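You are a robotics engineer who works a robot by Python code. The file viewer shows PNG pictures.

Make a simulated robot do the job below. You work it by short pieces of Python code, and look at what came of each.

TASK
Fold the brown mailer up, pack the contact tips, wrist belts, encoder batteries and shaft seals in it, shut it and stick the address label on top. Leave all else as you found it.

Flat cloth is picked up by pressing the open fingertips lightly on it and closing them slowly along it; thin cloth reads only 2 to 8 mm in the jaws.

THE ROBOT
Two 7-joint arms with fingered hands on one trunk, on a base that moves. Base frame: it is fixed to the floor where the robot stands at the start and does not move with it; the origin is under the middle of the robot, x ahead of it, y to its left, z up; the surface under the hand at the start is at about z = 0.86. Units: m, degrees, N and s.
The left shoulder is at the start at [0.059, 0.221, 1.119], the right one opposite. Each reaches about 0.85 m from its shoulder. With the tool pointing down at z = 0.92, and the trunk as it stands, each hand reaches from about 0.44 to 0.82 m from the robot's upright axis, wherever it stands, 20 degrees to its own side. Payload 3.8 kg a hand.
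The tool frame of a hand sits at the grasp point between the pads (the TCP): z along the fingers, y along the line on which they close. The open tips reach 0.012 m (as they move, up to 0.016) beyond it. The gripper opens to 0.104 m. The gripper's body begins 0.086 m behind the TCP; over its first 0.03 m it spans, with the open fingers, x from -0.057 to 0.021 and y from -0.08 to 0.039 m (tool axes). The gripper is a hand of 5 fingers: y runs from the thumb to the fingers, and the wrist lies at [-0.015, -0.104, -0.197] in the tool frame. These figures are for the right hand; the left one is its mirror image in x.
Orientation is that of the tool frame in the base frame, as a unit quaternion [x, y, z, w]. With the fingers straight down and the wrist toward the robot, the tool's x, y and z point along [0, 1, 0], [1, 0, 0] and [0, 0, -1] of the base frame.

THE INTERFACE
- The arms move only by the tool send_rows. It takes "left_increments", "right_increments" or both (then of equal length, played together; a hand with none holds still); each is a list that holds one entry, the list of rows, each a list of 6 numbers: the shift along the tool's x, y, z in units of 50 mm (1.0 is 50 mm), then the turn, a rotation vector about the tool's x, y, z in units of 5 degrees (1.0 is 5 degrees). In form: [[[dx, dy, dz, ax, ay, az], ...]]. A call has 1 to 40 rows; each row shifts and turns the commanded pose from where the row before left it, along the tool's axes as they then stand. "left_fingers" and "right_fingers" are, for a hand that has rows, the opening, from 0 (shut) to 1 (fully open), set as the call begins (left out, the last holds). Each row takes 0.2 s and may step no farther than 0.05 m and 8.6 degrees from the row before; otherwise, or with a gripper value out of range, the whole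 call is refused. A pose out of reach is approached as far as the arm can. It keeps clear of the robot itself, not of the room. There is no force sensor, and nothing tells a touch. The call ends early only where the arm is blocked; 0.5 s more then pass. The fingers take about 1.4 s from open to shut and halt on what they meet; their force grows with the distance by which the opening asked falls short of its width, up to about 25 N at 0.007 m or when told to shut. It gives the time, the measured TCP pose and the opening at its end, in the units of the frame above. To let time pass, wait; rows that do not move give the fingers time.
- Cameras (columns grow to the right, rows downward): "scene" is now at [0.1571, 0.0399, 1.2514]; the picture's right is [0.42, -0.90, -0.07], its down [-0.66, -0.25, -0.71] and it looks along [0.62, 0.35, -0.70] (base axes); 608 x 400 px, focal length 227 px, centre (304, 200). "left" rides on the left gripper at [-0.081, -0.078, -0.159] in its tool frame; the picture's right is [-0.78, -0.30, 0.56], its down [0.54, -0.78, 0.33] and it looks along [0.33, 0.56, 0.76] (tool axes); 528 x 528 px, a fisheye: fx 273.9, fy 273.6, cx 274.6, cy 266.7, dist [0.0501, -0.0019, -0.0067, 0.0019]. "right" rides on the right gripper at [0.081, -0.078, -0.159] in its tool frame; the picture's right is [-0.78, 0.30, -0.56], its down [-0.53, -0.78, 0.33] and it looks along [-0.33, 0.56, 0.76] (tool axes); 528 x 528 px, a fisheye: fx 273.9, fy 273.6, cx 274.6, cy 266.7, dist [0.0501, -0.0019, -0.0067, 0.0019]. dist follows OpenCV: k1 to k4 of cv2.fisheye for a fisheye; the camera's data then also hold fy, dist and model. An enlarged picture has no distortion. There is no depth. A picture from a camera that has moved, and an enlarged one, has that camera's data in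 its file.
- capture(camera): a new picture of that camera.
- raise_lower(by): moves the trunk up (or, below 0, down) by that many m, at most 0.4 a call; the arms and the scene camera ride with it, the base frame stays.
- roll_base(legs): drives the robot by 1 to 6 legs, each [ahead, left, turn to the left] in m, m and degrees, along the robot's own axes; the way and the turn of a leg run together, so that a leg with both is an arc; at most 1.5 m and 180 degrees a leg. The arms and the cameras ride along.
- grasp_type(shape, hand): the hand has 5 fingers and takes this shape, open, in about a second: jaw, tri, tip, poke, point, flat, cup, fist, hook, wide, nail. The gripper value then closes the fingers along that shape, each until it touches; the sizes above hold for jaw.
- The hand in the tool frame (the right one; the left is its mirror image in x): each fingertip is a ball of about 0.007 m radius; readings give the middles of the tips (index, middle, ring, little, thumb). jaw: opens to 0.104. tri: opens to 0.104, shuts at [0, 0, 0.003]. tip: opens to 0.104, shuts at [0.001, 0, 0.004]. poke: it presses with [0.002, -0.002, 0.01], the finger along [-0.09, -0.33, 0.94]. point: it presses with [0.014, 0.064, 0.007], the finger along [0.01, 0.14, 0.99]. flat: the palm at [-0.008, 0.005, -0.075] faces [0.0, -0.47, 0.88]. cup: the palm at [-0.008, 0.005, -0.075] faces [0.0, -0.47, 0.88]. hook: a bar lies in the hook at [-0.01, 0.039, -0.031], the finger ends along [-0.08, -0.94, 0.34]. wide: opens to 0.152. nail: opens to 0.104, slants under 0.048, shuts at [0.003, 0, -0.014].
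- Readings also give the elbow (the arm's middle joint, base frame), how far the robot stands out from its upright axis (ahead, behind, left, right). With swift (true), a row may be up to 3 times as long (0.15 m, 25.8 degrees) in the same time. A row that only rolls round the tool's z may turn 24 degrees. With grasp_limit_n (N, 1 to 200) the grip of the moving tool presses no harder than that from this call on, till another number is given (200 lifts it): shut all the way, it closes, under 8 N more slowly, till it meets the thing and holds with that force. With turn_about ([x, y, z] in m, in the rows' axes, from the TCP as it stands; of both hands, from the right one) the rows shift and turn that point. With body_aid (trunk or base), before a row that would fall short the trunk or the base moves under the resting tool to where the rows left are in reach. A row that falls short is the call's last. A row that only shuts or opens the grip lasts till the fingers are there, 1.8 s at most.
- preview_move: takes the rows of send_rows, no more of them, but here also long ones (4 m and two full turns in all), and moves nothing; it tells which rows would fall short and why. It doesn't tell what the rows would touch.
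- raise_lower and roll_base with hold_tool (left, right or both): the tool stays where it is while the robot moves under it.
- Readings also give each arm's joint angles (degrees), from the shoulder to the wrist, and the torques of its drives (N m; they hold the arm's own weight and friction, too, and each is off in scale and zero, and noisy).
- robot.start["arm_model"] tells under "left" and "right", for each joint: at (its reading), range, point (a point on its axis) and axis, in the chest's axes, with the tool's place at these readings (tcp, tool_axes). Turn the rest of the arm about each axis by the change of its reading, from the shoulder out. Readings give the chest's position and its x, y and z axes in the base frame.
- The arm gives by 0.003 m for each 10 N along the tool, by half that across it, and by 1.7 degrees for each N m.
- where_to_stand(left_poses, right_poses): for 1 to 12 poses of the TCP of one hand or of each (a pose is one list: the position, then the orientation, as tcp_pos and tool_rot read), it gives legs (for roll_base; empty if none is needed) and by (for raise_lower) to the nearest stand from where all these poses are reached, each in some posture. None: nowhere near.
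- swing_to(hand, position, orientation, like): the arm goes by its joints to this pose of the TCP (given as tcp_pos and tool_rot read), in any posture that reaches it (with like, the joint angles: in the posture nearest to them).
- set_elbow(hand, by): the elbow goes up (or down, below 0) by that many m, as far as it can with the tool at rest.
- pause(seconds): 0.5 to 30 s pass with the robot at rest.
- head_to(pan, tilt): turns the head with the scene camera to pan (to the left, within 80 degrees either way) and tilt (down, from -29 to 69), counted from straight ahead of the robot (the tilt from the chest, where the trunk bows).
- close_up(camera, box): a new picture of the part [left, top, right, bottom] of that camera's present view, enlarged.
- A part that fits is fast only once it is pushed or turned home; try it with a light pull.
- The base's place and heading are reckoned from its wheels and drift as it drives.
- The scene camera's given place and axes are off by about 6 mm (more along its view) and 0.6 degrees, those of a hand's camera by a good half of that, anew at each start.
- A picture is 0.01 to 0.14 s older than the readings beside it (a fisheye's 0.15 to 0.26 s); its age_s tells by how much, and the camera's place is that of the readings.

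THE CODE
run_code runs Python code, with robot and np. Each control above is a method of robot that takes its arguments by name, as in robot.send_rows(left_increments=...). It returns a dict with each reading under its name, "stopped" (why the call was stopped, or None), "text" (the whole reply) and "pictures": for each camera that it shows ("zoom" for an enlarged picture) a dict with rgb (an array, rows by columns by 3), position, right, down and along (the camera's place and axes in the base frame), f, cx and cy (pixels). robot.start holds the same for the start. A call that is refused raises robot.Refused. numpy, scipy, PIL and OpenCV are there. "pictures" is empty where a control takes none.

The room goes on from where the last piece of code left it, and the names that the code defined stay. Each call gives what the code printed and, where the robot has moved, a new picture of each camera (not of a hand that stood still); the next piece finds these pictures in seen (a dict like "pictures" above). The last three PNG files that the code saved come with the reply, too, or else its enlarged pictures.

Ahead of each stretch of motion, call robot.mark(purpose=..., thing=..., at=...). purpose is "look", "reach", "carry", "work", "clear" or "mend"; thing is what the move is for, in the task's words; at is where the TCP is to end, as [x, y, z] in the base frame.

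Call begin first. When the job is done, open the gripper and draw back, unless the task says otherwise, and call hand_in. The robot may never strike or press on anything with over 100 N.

Request:
begin()

```text
The code runs in /workdir/runs/start0.
clock: 0.0
left_tcp_pos: [0.3547, 0.3954, 1.0588]
left_tool_rot: [0.707, 0.707, 0.0, 0.0]
left_finger_gap: 0.1038
left_shape: jaw
left_fingertips: [[-0.0056, 0.0578, 0.0026], [0.0105, 0.0588, 0.004], [0.0275, 0.06, -0.0004], [0.043, 0.0564, -0.0185], [0.0008, -0.0584, 0.002]]
left_joint angles: [8.9, 58.5, 49.4, 133.5, 76.2, -111.3, 18.7]
left_joint torques: [4.1, 13.06, 3.62, 0.36, -0.35, 0.64, -0.03]
left_elbow: [0.074, 0.4809, 0.9844]
right_tcp_pos: [0.5869, 0.0362, 1.1168]
right_tool_rot: [0.707, 0.707, -0.001, 0.0]
right_finger_gap: 0.1037
right_shape: jaw
right_fingertips: [[0.0063, 0.0583, 0.003], [-0.0113, 0.0582, 0.0037], [-0.0275, 0.0591, 0.0], [-0.0424, 0.0571, -0.0191], [0.0002, -0.0587, 0.0021]]
right_joint angles: [111.8, 10.9, -72.4, 75.9, -117.0, 95.1, -120.1]
right_joint torques: [15.54, 0.1, 7.51, -1.19, -0.51, -0.33, -0.09]
right_elbow: [0.3426, -0.2494, 1.1878]
trunk travel left (down, up): [-0.2, 0.256]
robot x, y, heading: [-0.0004, -0.0029, 0.1]
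stands out: [0.664, 0.316, 0.553, 0.322]
chest position: [0.0209, -0.0004, 1.1262]
chest axes: [[0.9851, 0.0, -0.1722], [0.0, 1.0, -0.0001], [0.1722, 0.0001, 0.9851]]
head pan, tilt: [25.5, 35.9]
at 0 s; pictures: scene, right, left
```

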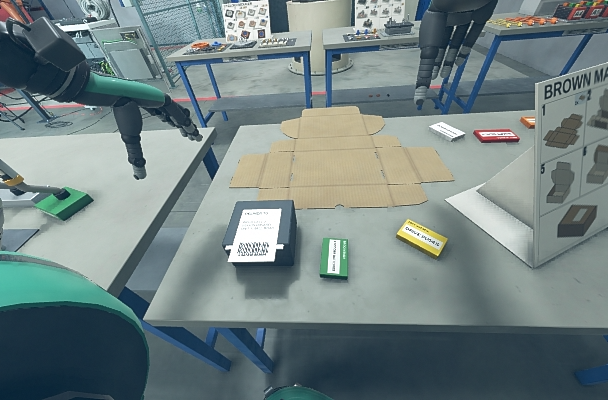

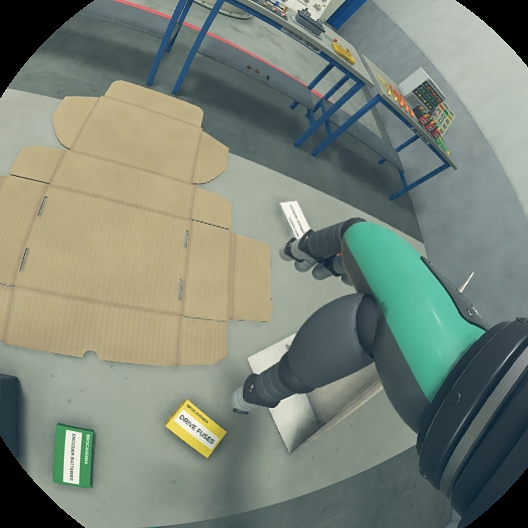

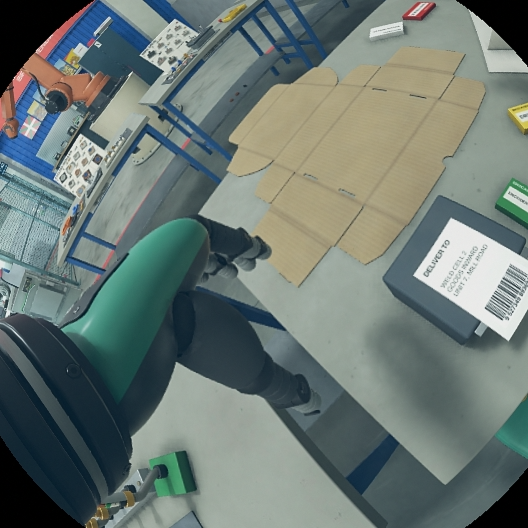

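```python
import numpy as np
from PIL import Image
print(robot.start.keys())
for k,v in robot.start['pictures'].items():
    print(k,{a:b for a,b in v.items() if a!='rgb'})
print(robot.start['arm_model'])
r=robot.close_up(camera='scene',box=[508,60,608,270])
print(r['text'])
r=robot.close_up(camera='scene',box=[210,90,470,290])
r=robot.close_up(camera='scene',box=[410,100,550,160])
```

```text
dict_keys(['stopped', 'text', 'clock', 'left_tcp_pos', 'left_tool_rot', 'left_finger_gap', 'left_shape', 'left_fingertips', 'left_joint angles', 'left_joint torques', 'left_elbow', 'right_tcp_pos', 'right_tool_rot', 'right_finger_gap', 'right_shape', 'right_fingertips', 'right_joint angles', 'right_joint torques', 'right_elbow', 'trunk travel left (down, up)', 'robot x, y, heading', 'stands out', 'chest position', 'chest axes', 'head pan, tilt', 'pictures', 'arm_model'])
scene {'position': array([0.1571, 0.0399, 1.2514]), 'right': array([ 0.4243, -0.9025, -0.074 ]), 'down': array([-0.6603, -0.2524, -0.7073]), 'along': array([ 0.6196,  0.349 , -0.703 ]), 'f': 227.4, 'cx': 304.0, 'cy': 200.0, 'age_s': 0.034}
right {'position': array([0.5083, 0.1179, 1.2765]), 'right': array([ 0.2962, -0.7762,  0.5566]), 'down': array([-0.7775, -0.5344, -0.3315]), 'along': array([ 0.5548, -0.3345, -0.7618]), 'f': 273.9, 'cx': 274.6, 'cy': 266.7, 'fy': 273.6, 'dist': array([ 0.0501, -0.0019, -0.0067,  0.0019]), 'model': 'fisheye', 'age_s': 0.197}
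left {'position': array([0.2752, 0.314 , 1.2156]), 'right': array([-0.2968, -0.7773, -0.5549]), 'down': array([-0.7776,  0.5339, -0.332 ]), 'along': array([ 0.5542,  0.333 , -0.7629]), 'f': 273.9, 'cx': 274.6, 'cy': 266.7, 'fy': 273.6, 'dist': array([ 0.0501, -0.0019, -0.0067,  0.0019]), 'model': 'fisheye', 'age_s': 0.227}
{'left': {'at': [8.93, 58.46, 49.36, 133.49, 76.15, -111.28, 18.71], 'range': [[-66.0, 170.0], [-23.0, 147.0], [-147.0, 147.0], [2.0, 144.0], [-164.0, 164.0], [-115.0, 115.0], [-172.0, 172.0]], 'point': [[0.0397, 0.1519, 0.0002], [0.0397, 0.221, 0.0002], [0.0468, 0.2956, -0.045], [0.0795, 0.4816, -0.1287], [0.1277, 0.4766, -0.0311], [0.2031, 0.41, 0.168], [0.2432, 0.41, 0.1304]], 'axis': [[0.0, -1.0, -0.0001], [0.9878, 0.0, 0.1555], [-0.0813, -0.8524, 0.5166], [0.8359, -0.3406, -0.4304], [-0.3378, 0.2987, -0.8925], [-0.2199, -0.9471, -0.2337], [-0.7301, 0.0009, 0.6833]], 'slides': [False, False, False, False, False, False, False], 'tcp': [0.3399, 0.3948, -0.0083], 'tool_axes': [[0.0008, 1.0, -0.0005], [0.9851, -0.0007, 0.1719], [0.1719, -0.0006, -0.9851]]}, 'right': {'at': [111.81, 10.89, -72.39, 75.86, -117.0, 95.15, -120.11], 'range': [[-66.0, 170.0], [-23.0, 147.0], [-147.0, 147.0], [2.0, 144.0], [-164.0, 164.0], [-115.0, 115.0], [-172.0, 172.0]], 'point': [[0.0397, -0.1522, 0.0002], [0.0397, -0.2212, 0.0002], [0.1196, -0.2378, 0.0322], [0.3075, -0.2487, 0.1171], [0.3622, -0.1705, 0.1698], [0.4237, 0.0216, 0.2649], [0.4639, 0.0216, 0.2274]], 'axis': [[0.0, -1.0, -0.0001], [0.3718, 0.0001, -0.9283], [0.9116, -0.189, 0.365], [-0.4074, -0.2972, 0.8636], [0.2758, 0.8614, 0.4265], [-0.5908, 0.502, -0.6317], [0.7304, 0.0001, -0.683]], 'slides': [False, False, False, False, False, False, False], 'tcp': [0.5606, 0.0366, 0.0886], 'tool_axes': [[0.0001, 1.0,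 0.0003], [0.985, -0.0001, 0.1723], [0.1723, 0.0003, -0.985]]}}
1.90 times; it has an f, cx and cy of its own
at 0 s; pictures: 002_zoom.png, 003_zoom.png, 004_zoom.png
```

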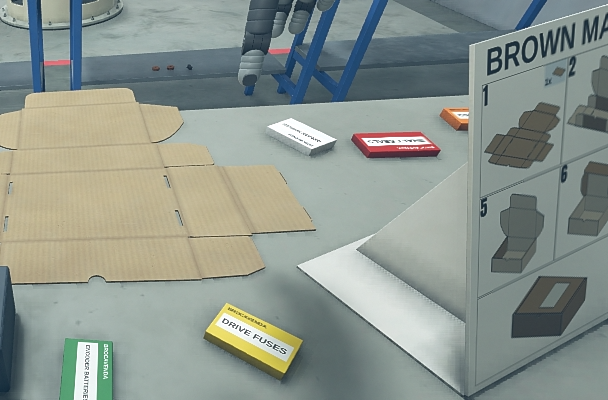

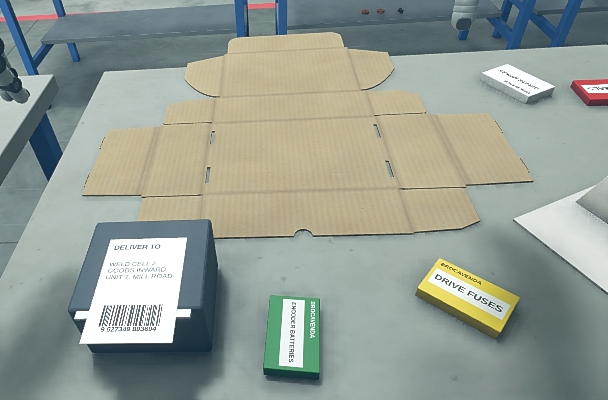

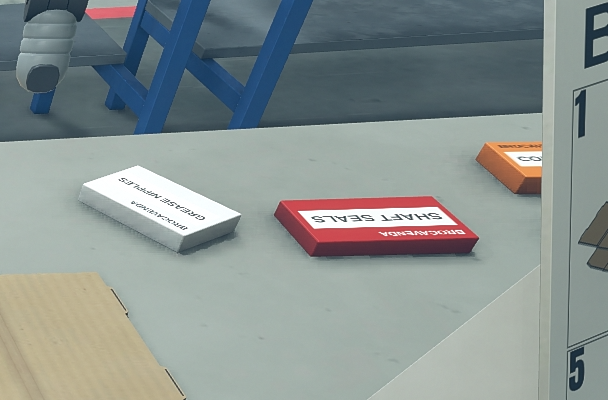

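```python
P0=robot.start['pictures']
robot.mark(purpose='look',thing='instruction board of the brown mailer',at=[0.587,0.036,1.117])
r=robot.head_to(pan=-28,tilt=25)
print(r['text'])
S1=r['pictures']['scene']
print({a:b for a,b in S1.items() if a!='rgb'})
```

```text
clock: 1.6
left_tcp_pos: [0.3547, 0.3954, 1.0588]
left_tool_rot: [0.707, 0.707, -0.001, 0.001]
left_finger_gap: 0.1038
left_shape: jaw
left_fingertips: [[-0.0056, 0.0578, 0.0026], [0.0105, 0.0588, 0.004], [0.0275, 0.06, -0.0004], [0.043, 0.0564, -0.0185], [0.0008, -0.0584, 0.002]]
left_joint angles: [8.9, 58.5, 49.4, 133.5, 76.2, -111.3, 18.7]
left_joint torques: [4.23, 12.97, 3.81, 0.81, -0.34, 0.66, -0.08]
left_elbow: [0.074, 0.4809, 0.9844]
right_tcp_pos: [0.5869, 0.0362, 1.1168]
right_tool_rot: [0.707, 0.707, -0.001, 0.0]
right_finger_gap: 0.1037
right_shape: jaw
right_fingertips: [[0.0063, 0.0583, 0.003], [-0.0113, 0.0582, 0.0037], [-0.0275, 0.0591, 0.0], [-0.0424, 0.0571, -0.0191], [0.0002, -0.0587, 0.0021]]
right_joint angles: [111.8, 10.9, -72.4, 75.9, -117.0, 95.1, -120.1]
right_joint torques: [15.86, -0.4, 7.44, -0.91, -0.57, -0.37, -0.06]
right_elbow: [0.3426, -0.2494, 1.1878]
trunk travel left (down, up): [-0.2, 0.256]
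robot x, y, heading: [-0.0004, -0.0029, 0.1]
stands out: [0.664, 0.316, 0.553, 0.322]
chest position: [0.0209, -0.0004, 1.1262]
chest axes: [[0.9851, 0.0, -0.1721], [0.0, 1.0, -0.0001], [0.1721, 0.0001, 0.9851]]
head pan, tilt: [-28.1, 25.0]
Traceback (most recent call last):
  File "code2", line 5, in <module>
    S1=r['pictures']['scene']
       ~~~~~~~~~~~~~^^^^^^^^^
KeyError: 'scene'
at 2 s; pictures: scene
```

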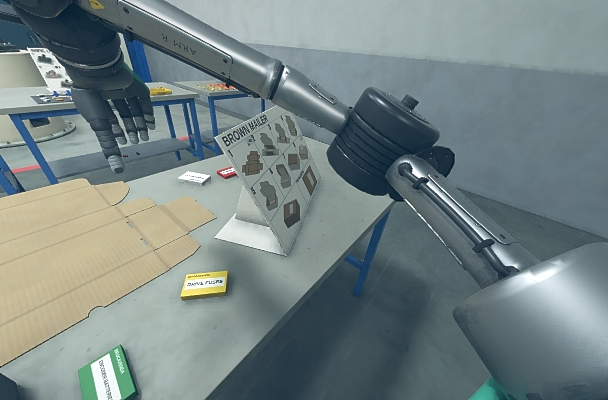

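```python
import cv2
S1=seen['scene']
print({a:b for a,b in S1.items() if a!='rgb'})
r=robot.close_up(camera='scene',box=[205,100,335,260])
z=r['pictures']['zoom']; print({a:b for a,b in z.items() if a!='rgb'}, z['rgb'].shape)
# mosaic at 6x
def zoom(cam,box):
    return robot.close_up(camera=cam,box=box)['pictures']['zoom']
def mosaic(cam,x0,y0,x1,y1,s=6):
    W,H=(608,400) if cam=='scene' else (528,528)
    base=robot.capture(camera=cam)['pictures'][cam]
    out=np.zeros((int((y1-y0)*s),int((x1-x0)*s),3),np.uint8)
    tw,th=W//s,H//s
    uu,vv=np.meshgrid((np.arange(out.shape[1])+.5)/s+x0,(np.arange(out.shape[0])+.5)/s+y0)
    d=((uu-base['cx'])/base['f'])[...,None]*base['right']+((vv-base['cy'])/base['f'])[...,None]*base['down']+base['along']
    for y in range(y0,y1,th-10):
        for x in range(x0,x1,tw-10):
            z=zoom(cam,[x,y,min(W,x+tw),min(H,y+th)])
            a=d@z['along']; u=(d@z['right'])/a*z['f']+z['cx']-.5; v=(d@z['down'])/a*z['f']+z['cy']-.5
            m=(u>1)&(u<z['rgb'].shape[1]-2)&(v>1)&(v<z['rgb'].shape[0]-2)
            w=cv2.remap(z['rgb'],u.astype(np.float32),v.astype(np.float32),cv2.INTER_LINEAR)
            out[m]=w[m]
    return out
m=mosaic('scene',205,100,335,260)
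Image.fromarray(m).save('board.png')
src=np.float32([[215,138],[277,105],[319,178],[286,255]]); src=(src-[205,100])*6
dst=np.float32([[0,0],[1200,0],[1200,900],[0,900]])
Hm=cv2.getPerspectiveTransform(src.astype(np.float32),dst)
Image.fromarray(cv2.warpPerspective(m,Hm,(1200,900),flags=cv2.INTER_CUBIC)).save('board_rect.png')
```

```text
{'position': array([ 0.1628, -0.0457,  1.2687]), 'right': array([-0.4635, -0.8824,  0.0811]), 'down': array([-0.5236,  0.1989, -0.8284]), 'along': array([ 0.7149, -0.4264, -0.5542]), 'f': 227.4, 'cx': 304.0, 'cy': 200.0, 'age_s': 0.047}
{'position': array([ 0.1628, -0.0457,  1.2687]), 'right': array([-0.4635, -0.8824,  0.0811]), 'down': array([-0.5236,  0.1989, -0.8284]), 'along': array([ 0.7149, -0.4264, -0.5542]), 'f': 568.4, 'cx': 389.0, 'cy': 250.0, 'age_s': 0.047} (400, 608, 3)
at 2 s; pictures: board.png, board_rect.png
```

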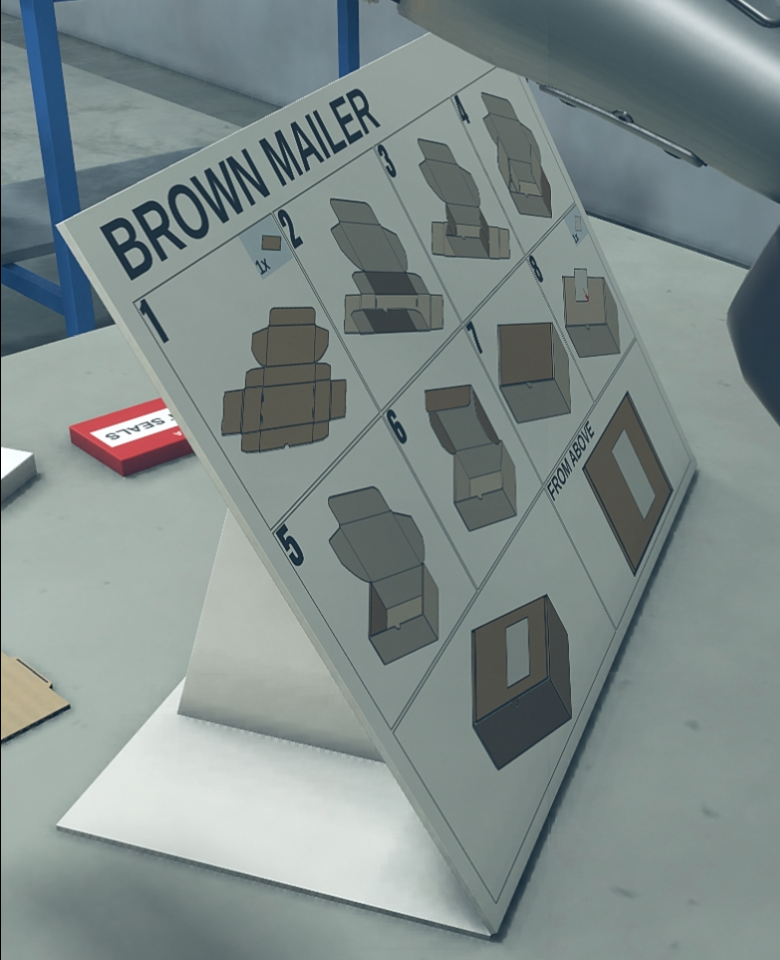

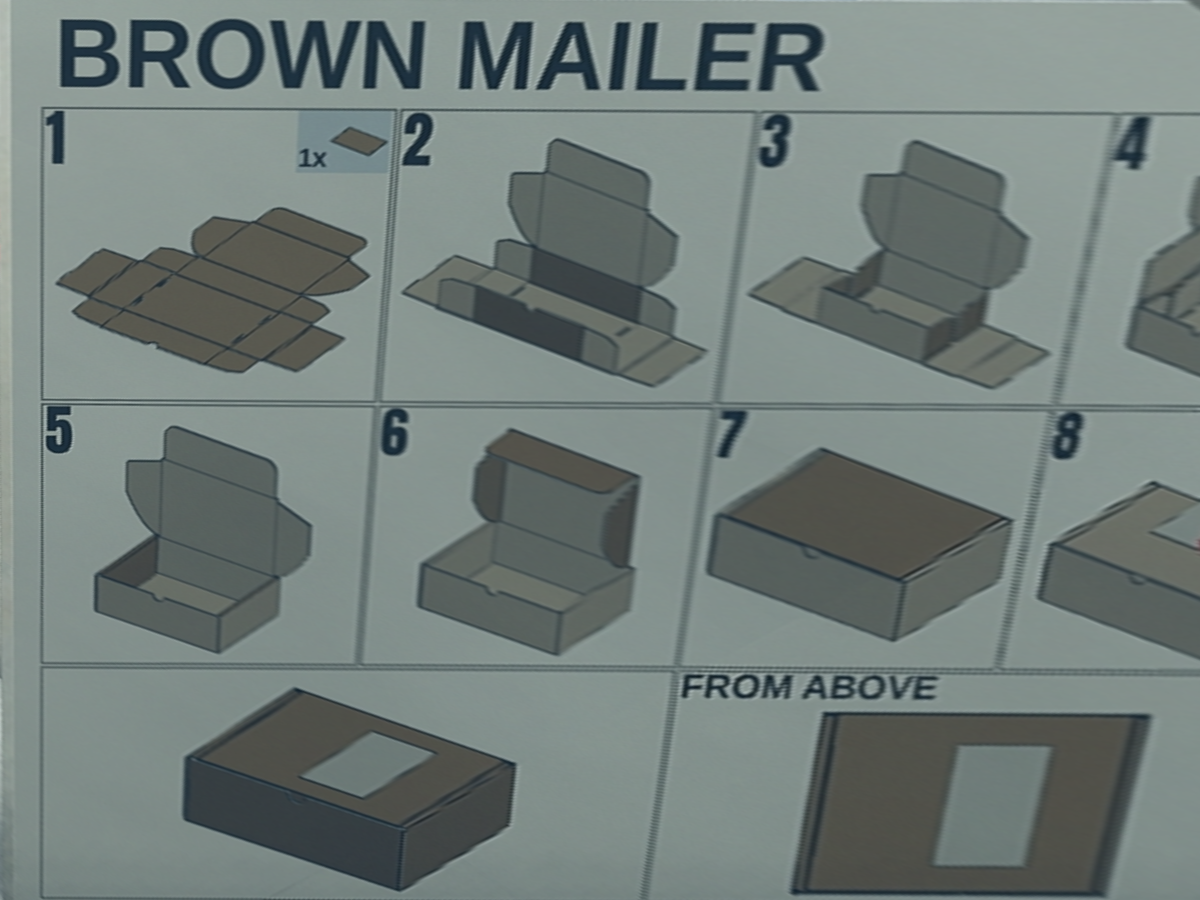

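```python
src=np.float32([[57,222],[497,-30],[697,468],[497,937]])
# use interior grid corners for better rectification
src=np.float32([[133,301],[500,66],[694,463],[497,903]])
dst=np.float32([[50,100],[1550,100],[1550,1050],[50,1050]])
Hm=cv2.getPerspectiveTransform(src,dst)
w=cv2.warpPerspective(m,Hm,(1600,1100),flags=cv2.INTER_CUBIC)
Image.fromarray(np.clip(w.astype(float)*1.5,0,255).astype(np.uint8)).save('board_rect.png')

def proj(cam,P):
    P=np.asarray(P,float); d=P-cam['position']
    x=d@cam['right']; y=d@cam['down']; z=d@cam['along']
    if cam.get('model')=='fisheye':
        r=np.hypot(x,y); th=np.arctan2(r,z); k=cam['dist']
        td=th*(1+k[0]*th**2+k[1]*th**4+k[2]*th**6+k[3]*th**8)
        s=td/np.maximum(r,1e-9)
        u=cam['f']*x*s+cam['cx']; v=cam['fy']*y*s+cam['cy']
        bad=th>1.5
    else:
        zz=np.maximum(z,1e-6)
        u=cam['f']*x/zz+cam['cx']; v=cam['f']*y/zz+cam['cy']; bad=z<0.01
    return np.stack([np.where(bad,-1e4,u),np.where(bad,-1e4,v)],-1)
def ray(cam,u,v):
    if cam.get('model')=='fisheye':
        a=(u-cam['cx'])/cam['f']; b=(v-cam['cy'])/cam['fy']; td=np.hypot(a,b); k=cam['dist']; th=td
        for _ in range(20): th=td/(1+k[0]*th**2+k[1]*th**4+k[2]*th**6+k[3]*th**8)
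        s=np.sin(th)/max(td,1e-9); d=a*s*cam['right']+b*s*cam['down']+np.cos(th)*cam['along']
    else:
        d=(u-cam['cx'])/cam['f']*cam['right']+(v-cam['cy'])/cam['f']*cam['down']+cam['along']
    return d/np.linalg.norm(d)
def hit(cam,u,v,z):
    d=ray(cam,u,v); return cam['position']+d*(z-cam['position'][2])/d[2]
def tri(obs):
    A=np.zeros((3,3)); b=np.zeros(3)
    for cam,u,v in obs:
        d=ray(cam,u,v); M=np.eye(3)-np.outer(d,d); A+=M; b+=M@cam['position']
    p=np.linalg.solve(A,b)
    res=[np.linalg.norm(np.cross(p-c['position'],ray(c,u,v))) for c,u,v in obs]
    return p,np.round(res,4)
def ortho(cam,z,x0,x1,y0,y1,res=0.001,grid=0.05):
    # image: up=+x, left=+y
    H=int((x1-x0)/res); W=int((y1-y0)/res)
    yy,xx=np.meshgrid(y1-(np.arange(W)+.5)*res,x1-(np.arange(H)+.5)*res)
    uv=proj(cam,np.stack([xx,yy,np.full_like(xx,z)],-1))
    im=cv2.remap(cam['rgb'],(uv[...,0]-.5).astype(np.float32),(uv[...,1]-.5).astype(np.float32),cv2.INTER_CUBIC)
    if grid:
        for x in np.arange(np.ceil(x0/grid)*grid,x1,grid):
            r=int((x1-x)/res); cv2.putText(im,'%.2f'%x,(2,r),0,0.4,(255,255,0),1)
            for y in np.arange(np.ceil(y0/grid)*grid,y1,grid):
                c=int((y1-y)/res); cv2.drawMarker(im,(c,r),(255,0,0),cv2.MARKER_CROSS,6,1)
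        for y in np.arange(np.ceil(y0/grid)*grid,y1,grid):
            c=int((y1-y)/res); cv2.putText(im,'%.2f'%y,(c-15,12),0,0.4,(255,255,0),1)
    return im
def save(im,n): Image.fromarray(im).save(n)
save(ortho(P0['scene'],0.86,0.15,1.1,-0.6,0.7),'o_scene.png')
save(ortho(P0['right'],0.86,0.15,1.1,-0.6,0.7),'o_right.png')
```

```text
at 2 s; pictures: board_rect.png, o_scene.png, o_right.png
```

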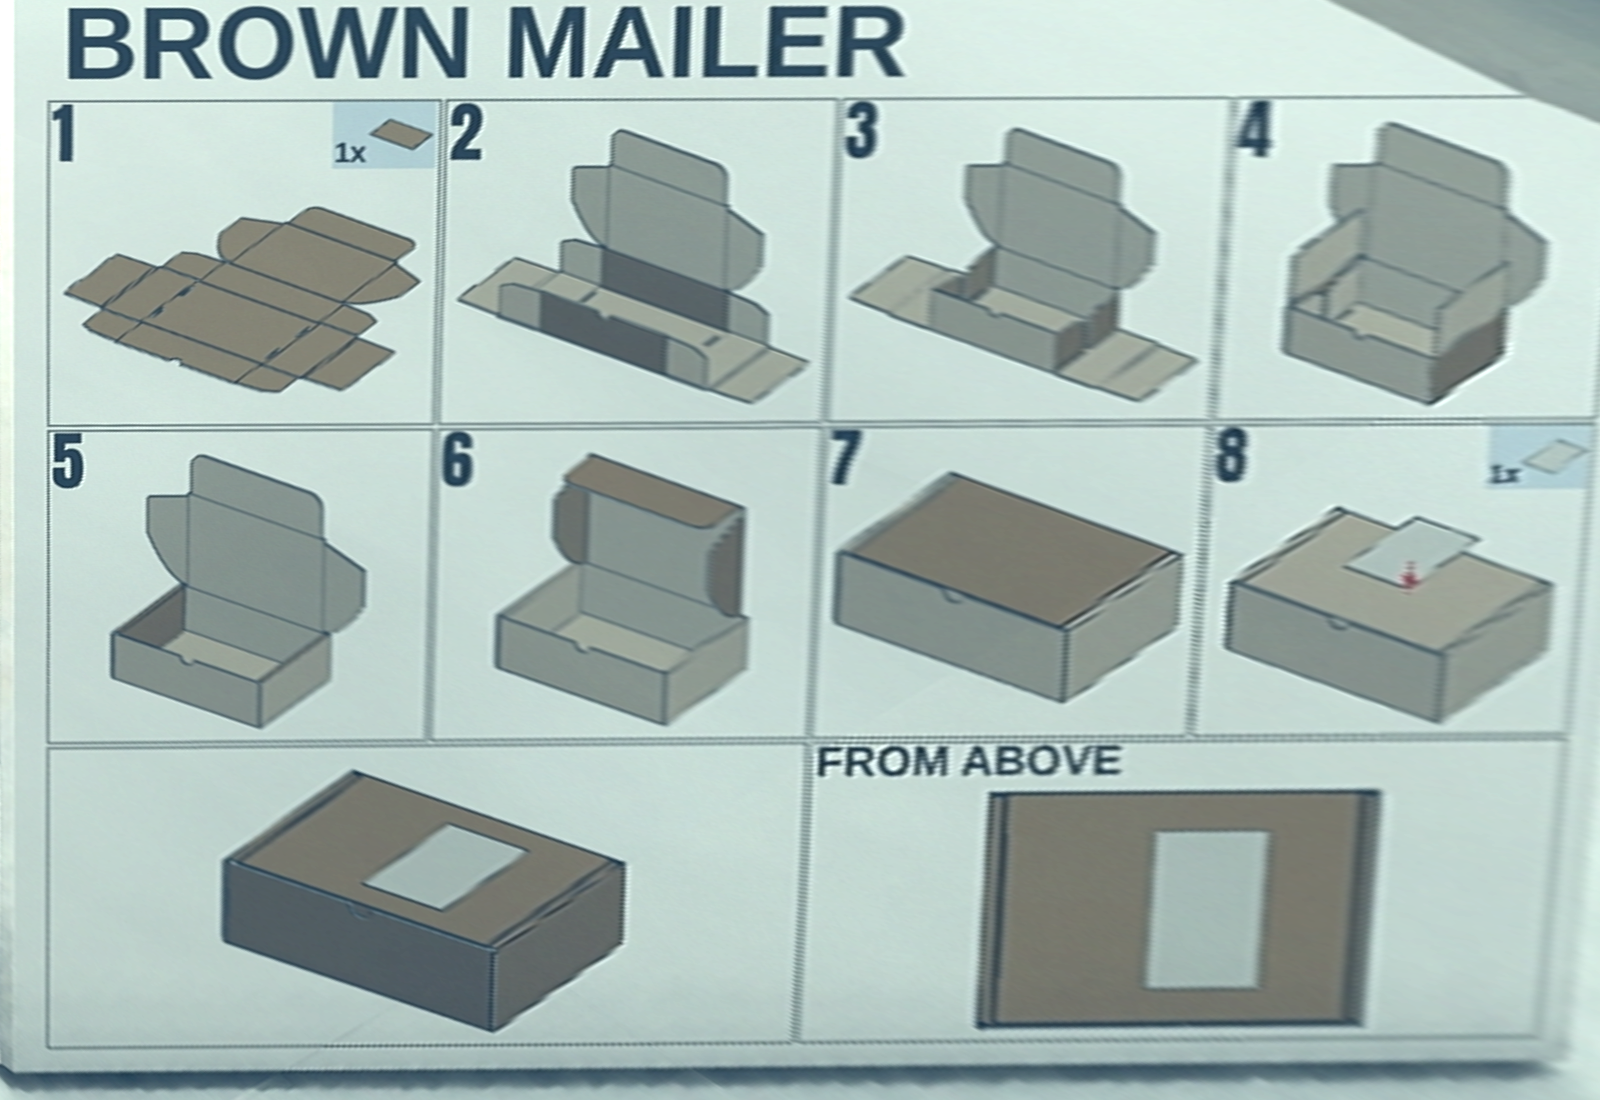

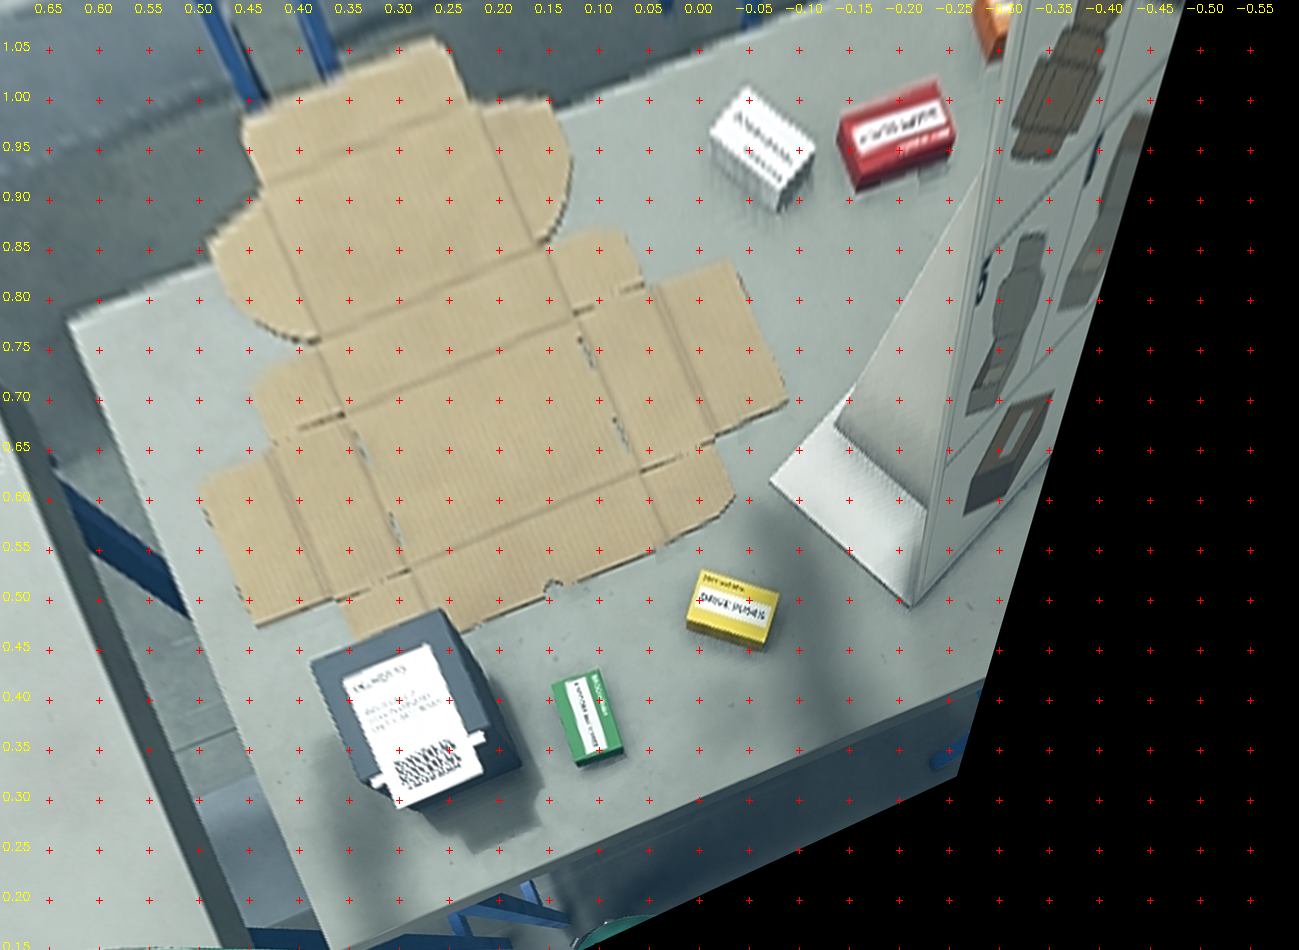

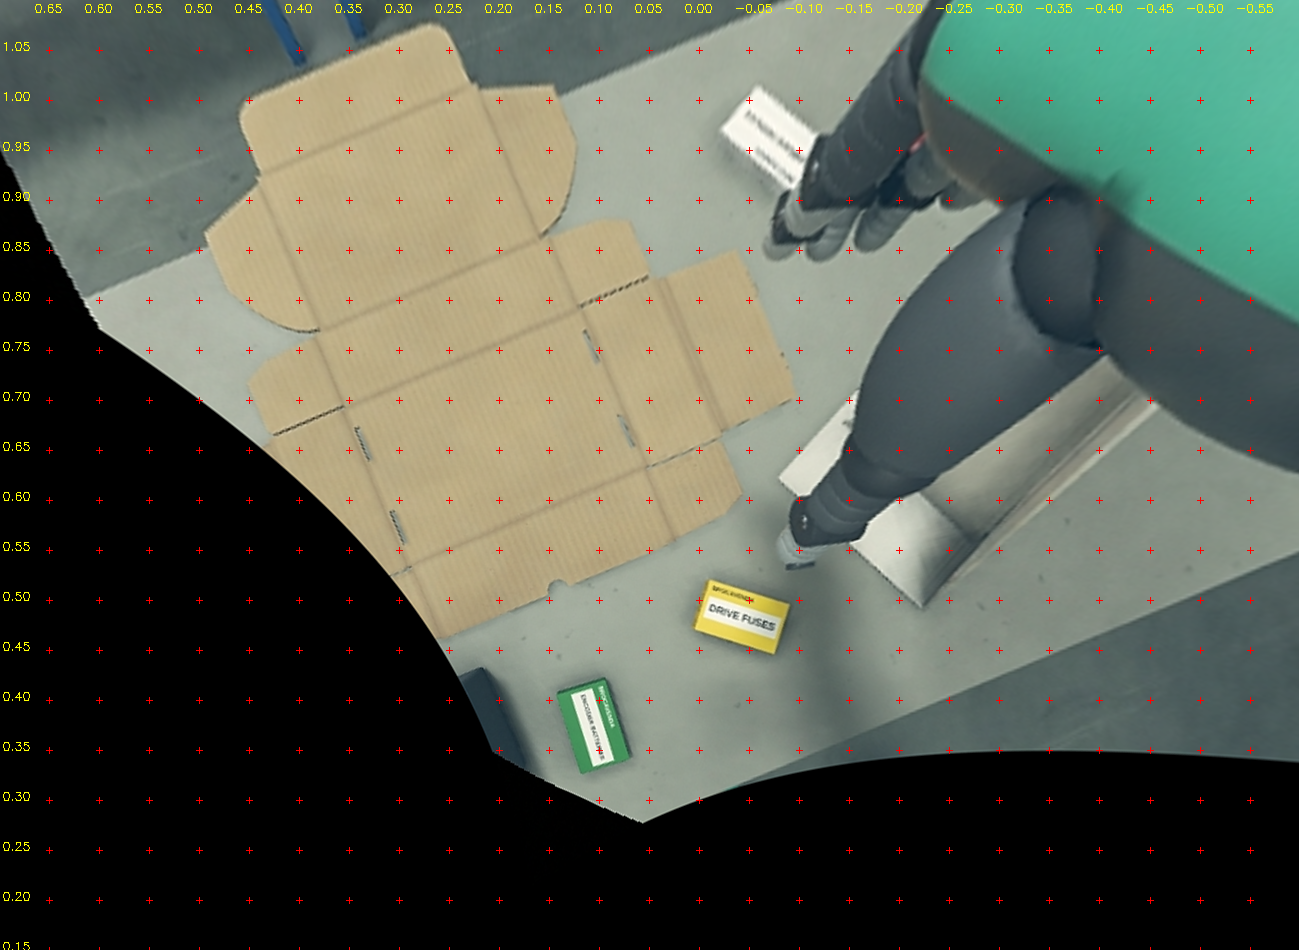

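```python
def zooms(cam,x0,y0,x1,y1,tw,th):
    out=[]
    for y in range(y0,y1-10,th-10):
        for x in range(x0,x1-10,tw-10):
            try: out.append(zoom(cam,[x,y,x+tw,y+th]))
            except Exception as e: print(x,y,e)
    return out
def ortho_multi(cams,z,org,ang,a0,a1,b0,b1,res=0.0005,grid=0.05,bg=None):
    H=int((a1-a0)/res); W=int((b1-b0)/res)
    bb,aa=np.meshgrid(b1-(np.arange(W)+.5)*res,a1-(np.arange(H)+.5)*res)
    c,s=np.cos(np.radians(ang)),np.sin(np.radians(ang))
    P=np.stack([org[0]+aa*c-bb*s,org[1]+aa*s+bb*c,np.full_like(aa,z)],-1)
    im=np.zeros((H,W,3),np.uint8)
    for cam in cams:
        uv=proj(cam,P); h,w=cam['rgb'].shape[:2]
        mk=(uv[...,0]>2)&(uv[...,0]<w-2)&(uv[...,1]>2)&(uv[...,1]<h-2)
        t=cv2.remap(cam['rgb'],(uv[...,0]-.5).astype(np.float32),(uv[...,1]-.5).astype(np.float32),cv2.INTER_LINEAR)
        im[mk]=t[mk]
    if grid:
        for a in np.arange(np.ceil(a0/grid)*grid,a1,grid):
            r=int((a1-a)/res); cv2.putText(im,'%.2f'%a,(2,r),0,0.45,(255,255,0),1)
            for b in np.arange(np.ceil(b0/grid)*grid,b1,grid):
                cv2.drawMarker(im,(int((b1-b)/res),r),(255,0,0),cv2.MARKER_CROSS,6,1)
        for b in np.arange(np.ceil(b0/grid)*grid,b1,grid):
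            cv2.putText(im,'%.2f'%b,(int((b1-b)/res)-15,12),0,0.45,(255,255,0),1)
    return im
ZR=zooms('right',0,70,330,500,130,130)
ZL=zooms('left',210,0,528,360,110,110)
print(len(ZR),len(ZL), {a:b for a,b in ZR[0].items() if a!='rgb'})
save(ortho_multi([P0['right']]+ZR,0.86,(0.66,0.2),22,-0.36,0.44,-0.4,0.4),'oR.png')
save(ortho_multi([P0['left']]+ZL,0.86,(0.66,0.2),22,-0.36,0.44,-0.4,0.4),'oL.png')
```

```text
0 430 560 is not a number from 0 to 528
120 430 560 is not a number from 0 to 528
240 430 560 is not a number from 0 to 528
510 0 620 is not a number from 0 to 528
510 100 620 is not a number from 0 to 528
510 200 620 is not a number from 0 to 528
510 300 620 is not a number from 0 to 528
9 12 {'position': array([0.5083, 0.1179, 1.2765]), 'right': array([ 0.2962, -0.7762,  0.5566]), 'down': array([-0.7775, -0.5344, -0.3316]), 'along': array([ 0.5548, -0.3345, -0.7618]), 'f': 281.7, 'cx': 603.8, 'cy': 603.8, 'age_s': 0.21}
at 2 s; pictures: oR.png, oL.png
```

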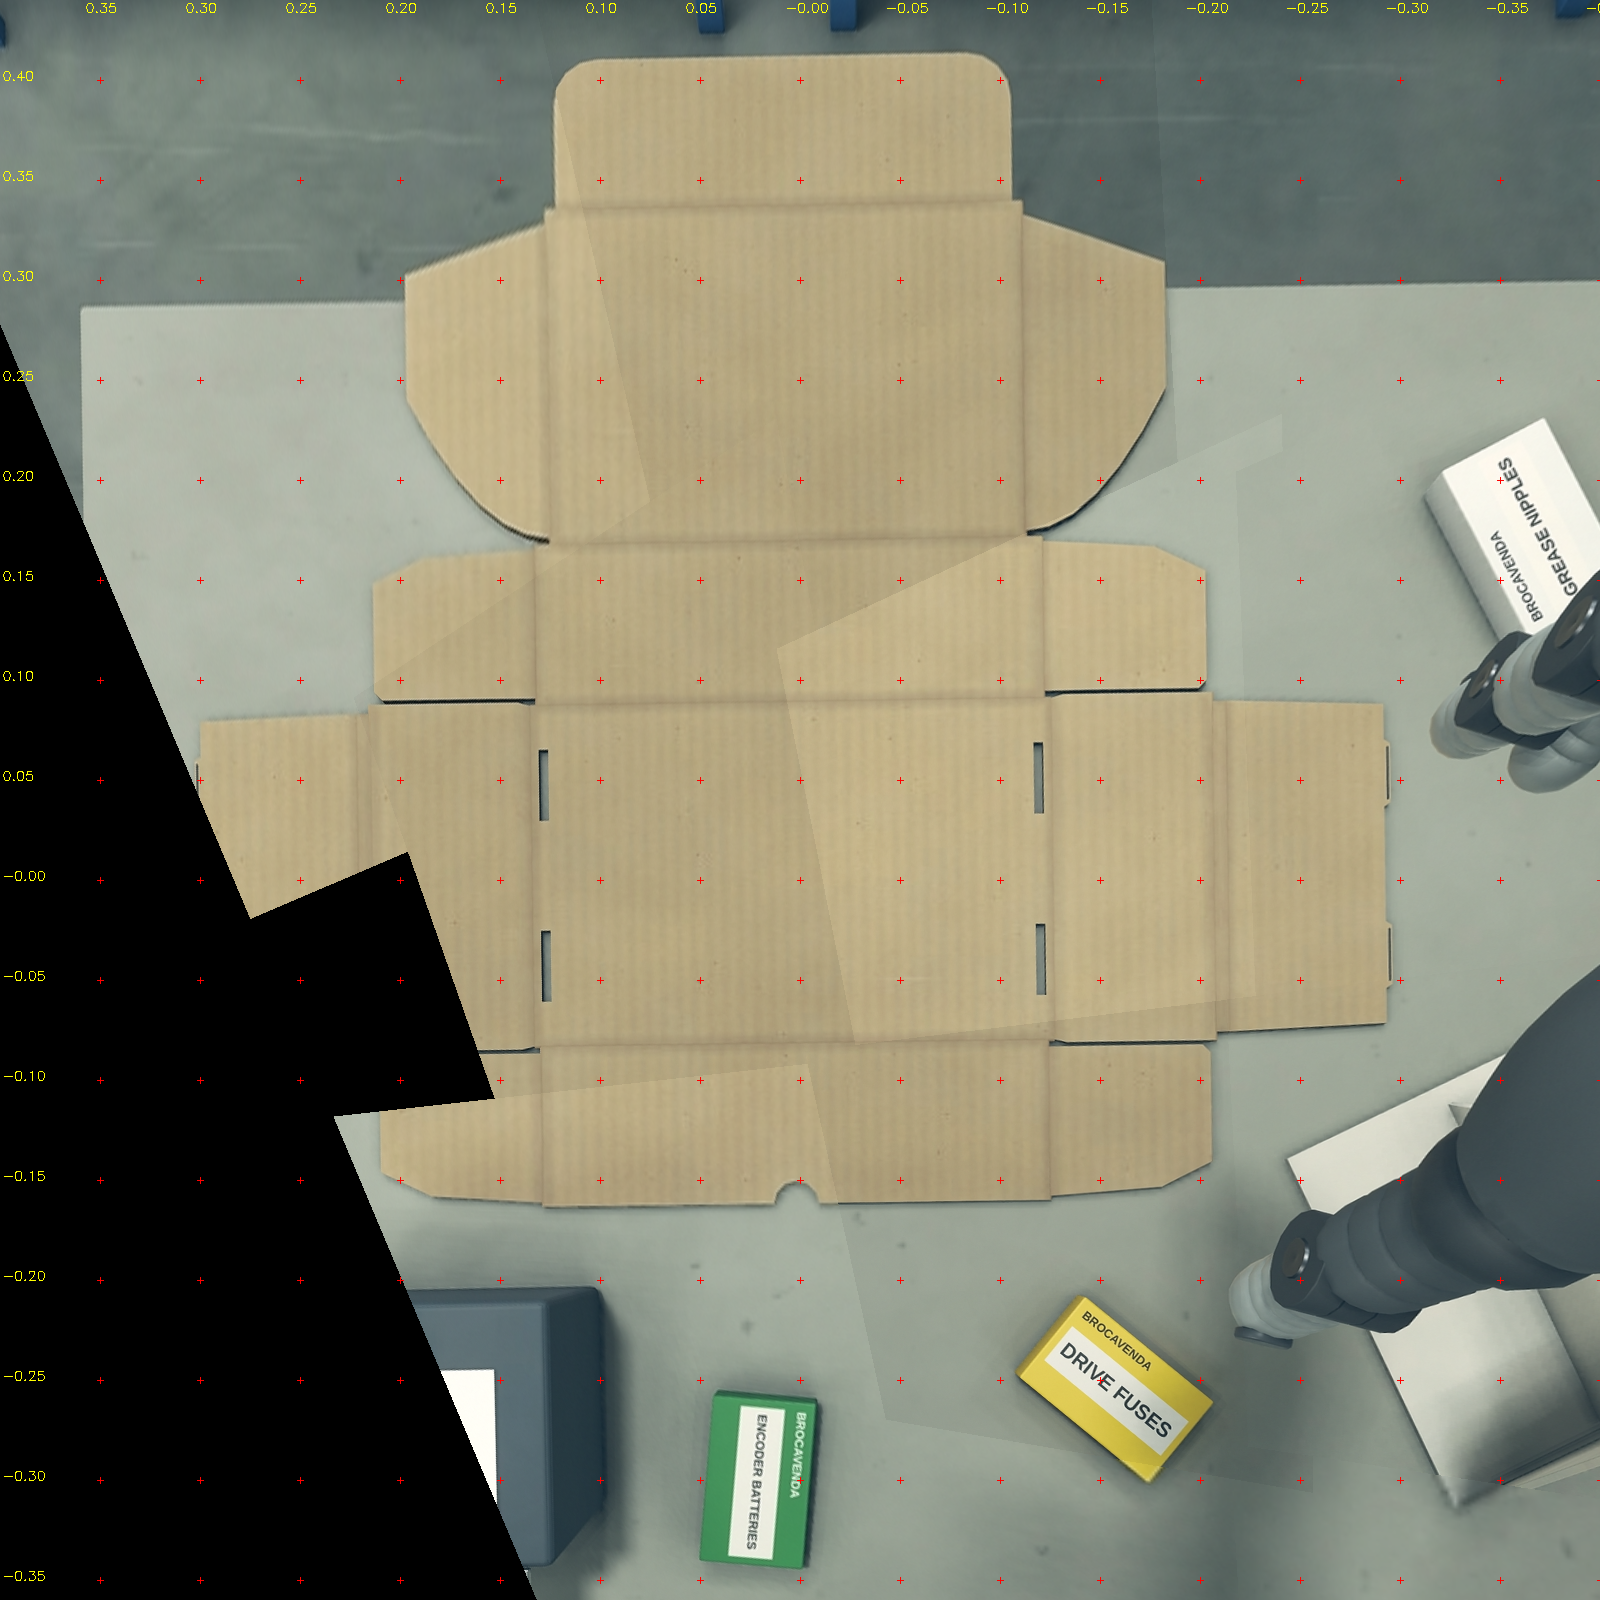

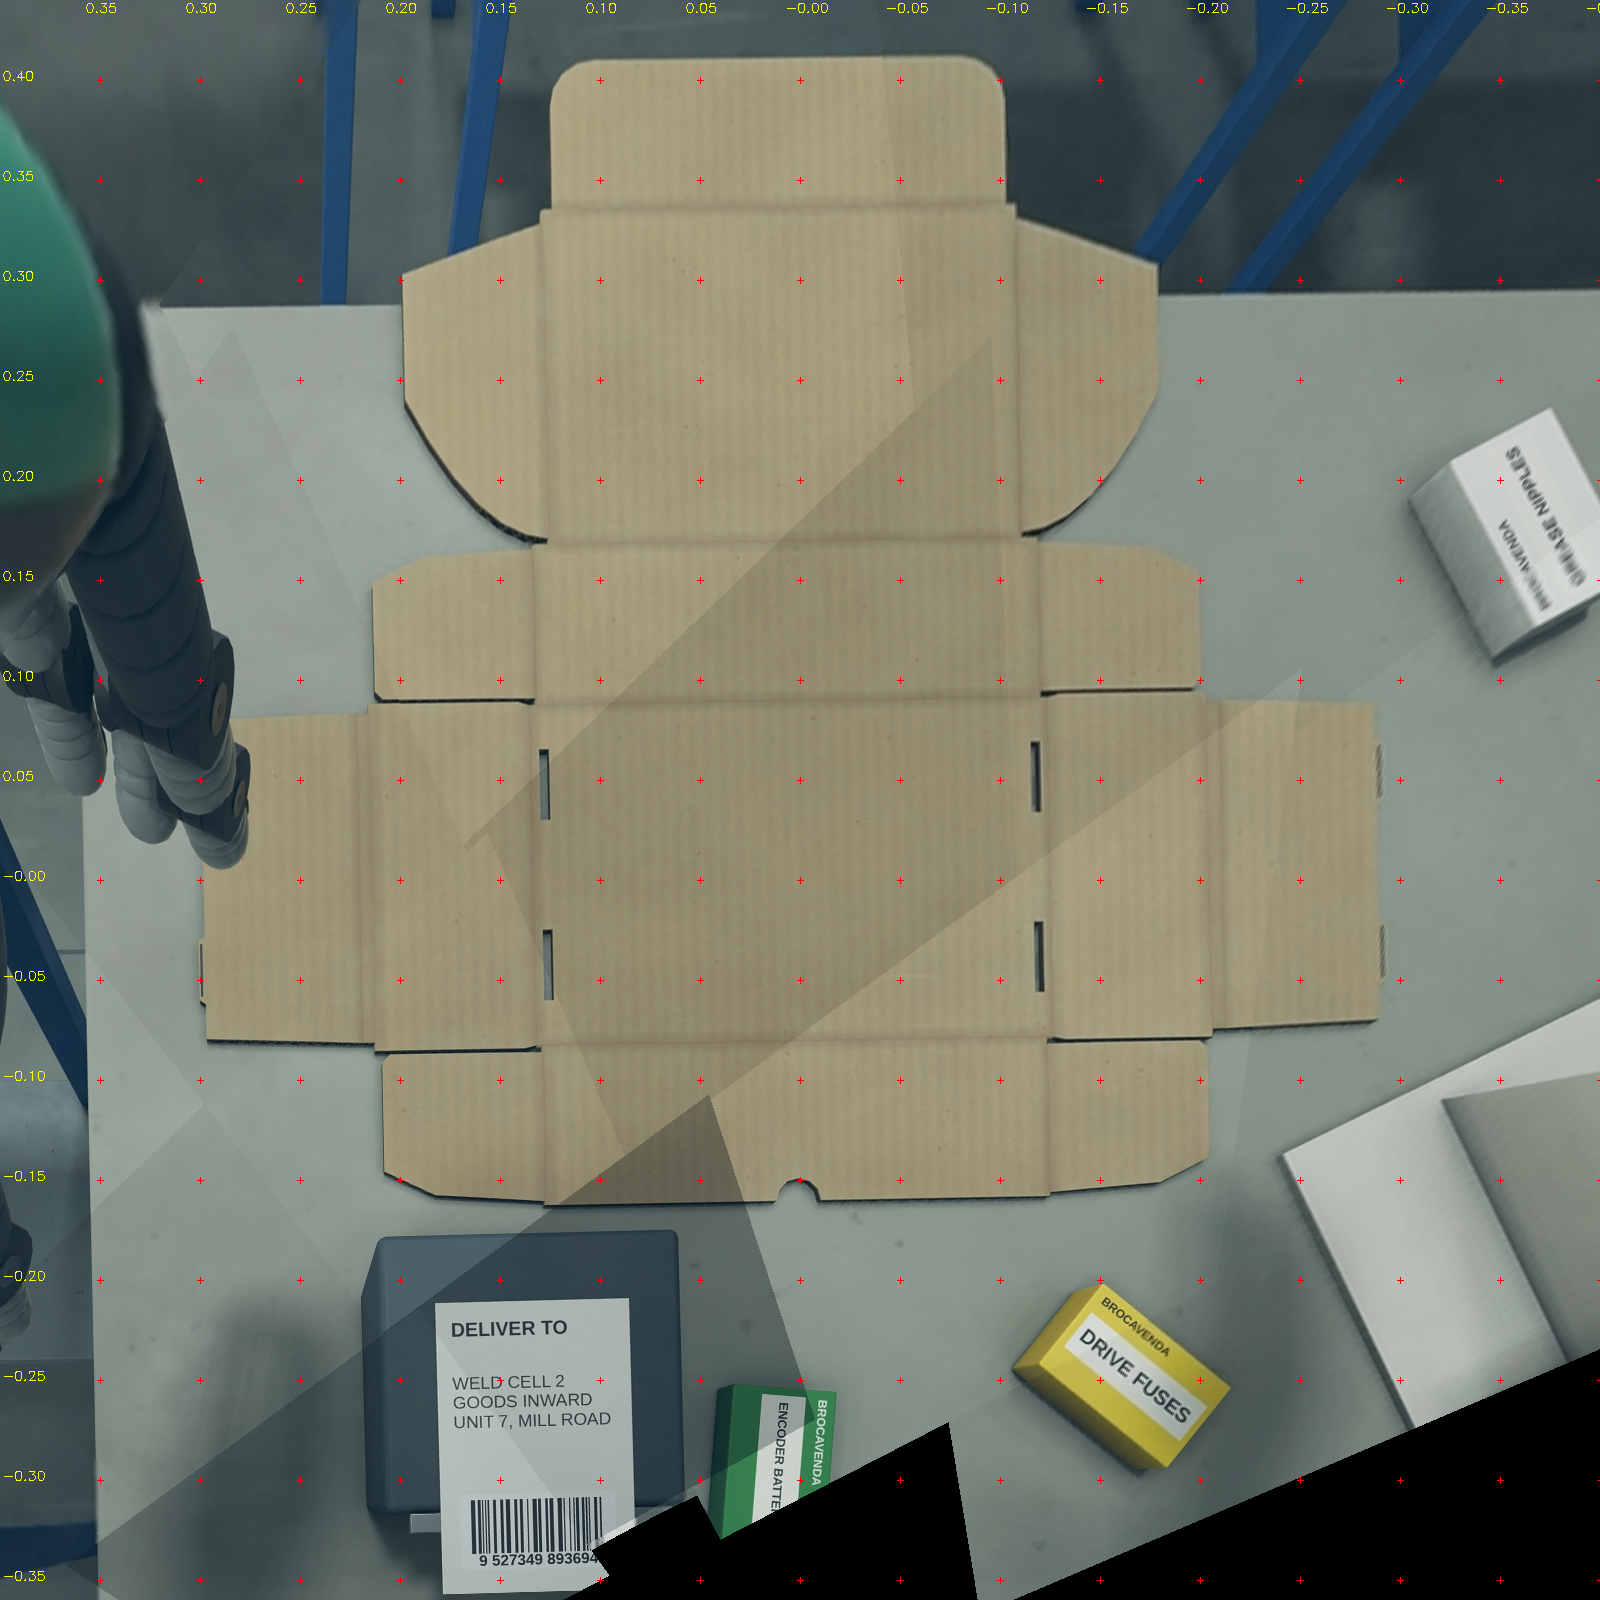

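```python
ANG=22.8
c_,s_=np.cos(np.radians(22)),np.sin(np.radians(22))
ORG=np.array([0.66+0.0035*c_-0.0045*s_,0.2+0.0035*s_+0.0045*c_,0.86])
def Rz(d): 
    c,s=np.cos(np.radians(d)),np.sin(np.radians(d)); return np.array([[c,-s,0],[s,c,0],[0,0,1]])
def T(p): return (np.asarray(p)-ORG)@Rz(ANG)
def B(p): return np.asarray(p,float)@Rz(ANG).T+ORG
np.set_printoptions(precision=4,suppress=True,linewidth=160)
S0=P0['scene']
for name,obs in {'board TL':[(S0,535.5,82.5),(S1,205+57/6,100+222/6)],'board BL':[(S0,533,268),(S1,205+497/6,100+937/6),(P0['right'],290,452)],
  'plate corner':[(S0,444.5,199.5),(S1,205+57/6,100+827/6),(P0['right'],247.5,357)]}.items():
    p,e=tri(obs); print(name,p,T(p),e)
print('board BR',T(hit(S1,205+697/6,100+468/6,0.86)))
print('table front',T(hit(S0,143,320,0.86)),T(hit(S0,607,328,0.86)),'left far',T(hit(S0,240,126,0.86)))
print('table right',T(hit(S1,392,200,0.86)),T(hit(S1,300,135,0.86)))
print('robot',T([0,0,0]))
print('red',T(hit(S0,497,134,0.88)),'orange',T(hit(S0,529,120,0.88)))
a=zoom('scene',[230,90,400,230]); save(a['rgb'],'a.png')
a=zoom('right',[370,200,528,358]); save(a['rgb'],'b.png')
a=zoom('left',[380,190,528,350]); save(a['rgb'],'c.png'); ZLab=a
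```

```text
board TL [ 0.6094 -0.103   1.1166] [-0.1676 -0.2642  0.2566] [0.0007 0.0007]
board BL [ 0.4932 -0.2141  0.8622] [-0.3178 -0.3215  0.0022] [0.0033 0.0014 0.0046]
plate corner [ 0.6224 -0.0727  0.8596] [-0.144  -0.2413 -0.0004] [0.0034 0.0015 0.0048]
board BR [-0.1423 -0.698   0.    ]
table front [-0.4129  0.3484  0.    ] [-0.4105 -0.3594  0.    ] left far [0.2715 0.3498 0.    ]
table right [-0.4038 -0.7539  0.    ] [ 0.2418 -1.0245  0.    ]
robot [-0.6895  0.0669 -0.86  ]
red [ 0.098  -0.4679  0.02  ] orange [ 0.1722 -0.5997  0.02  ]
at 2 s; pictures: a.png, b.png, c.png
```

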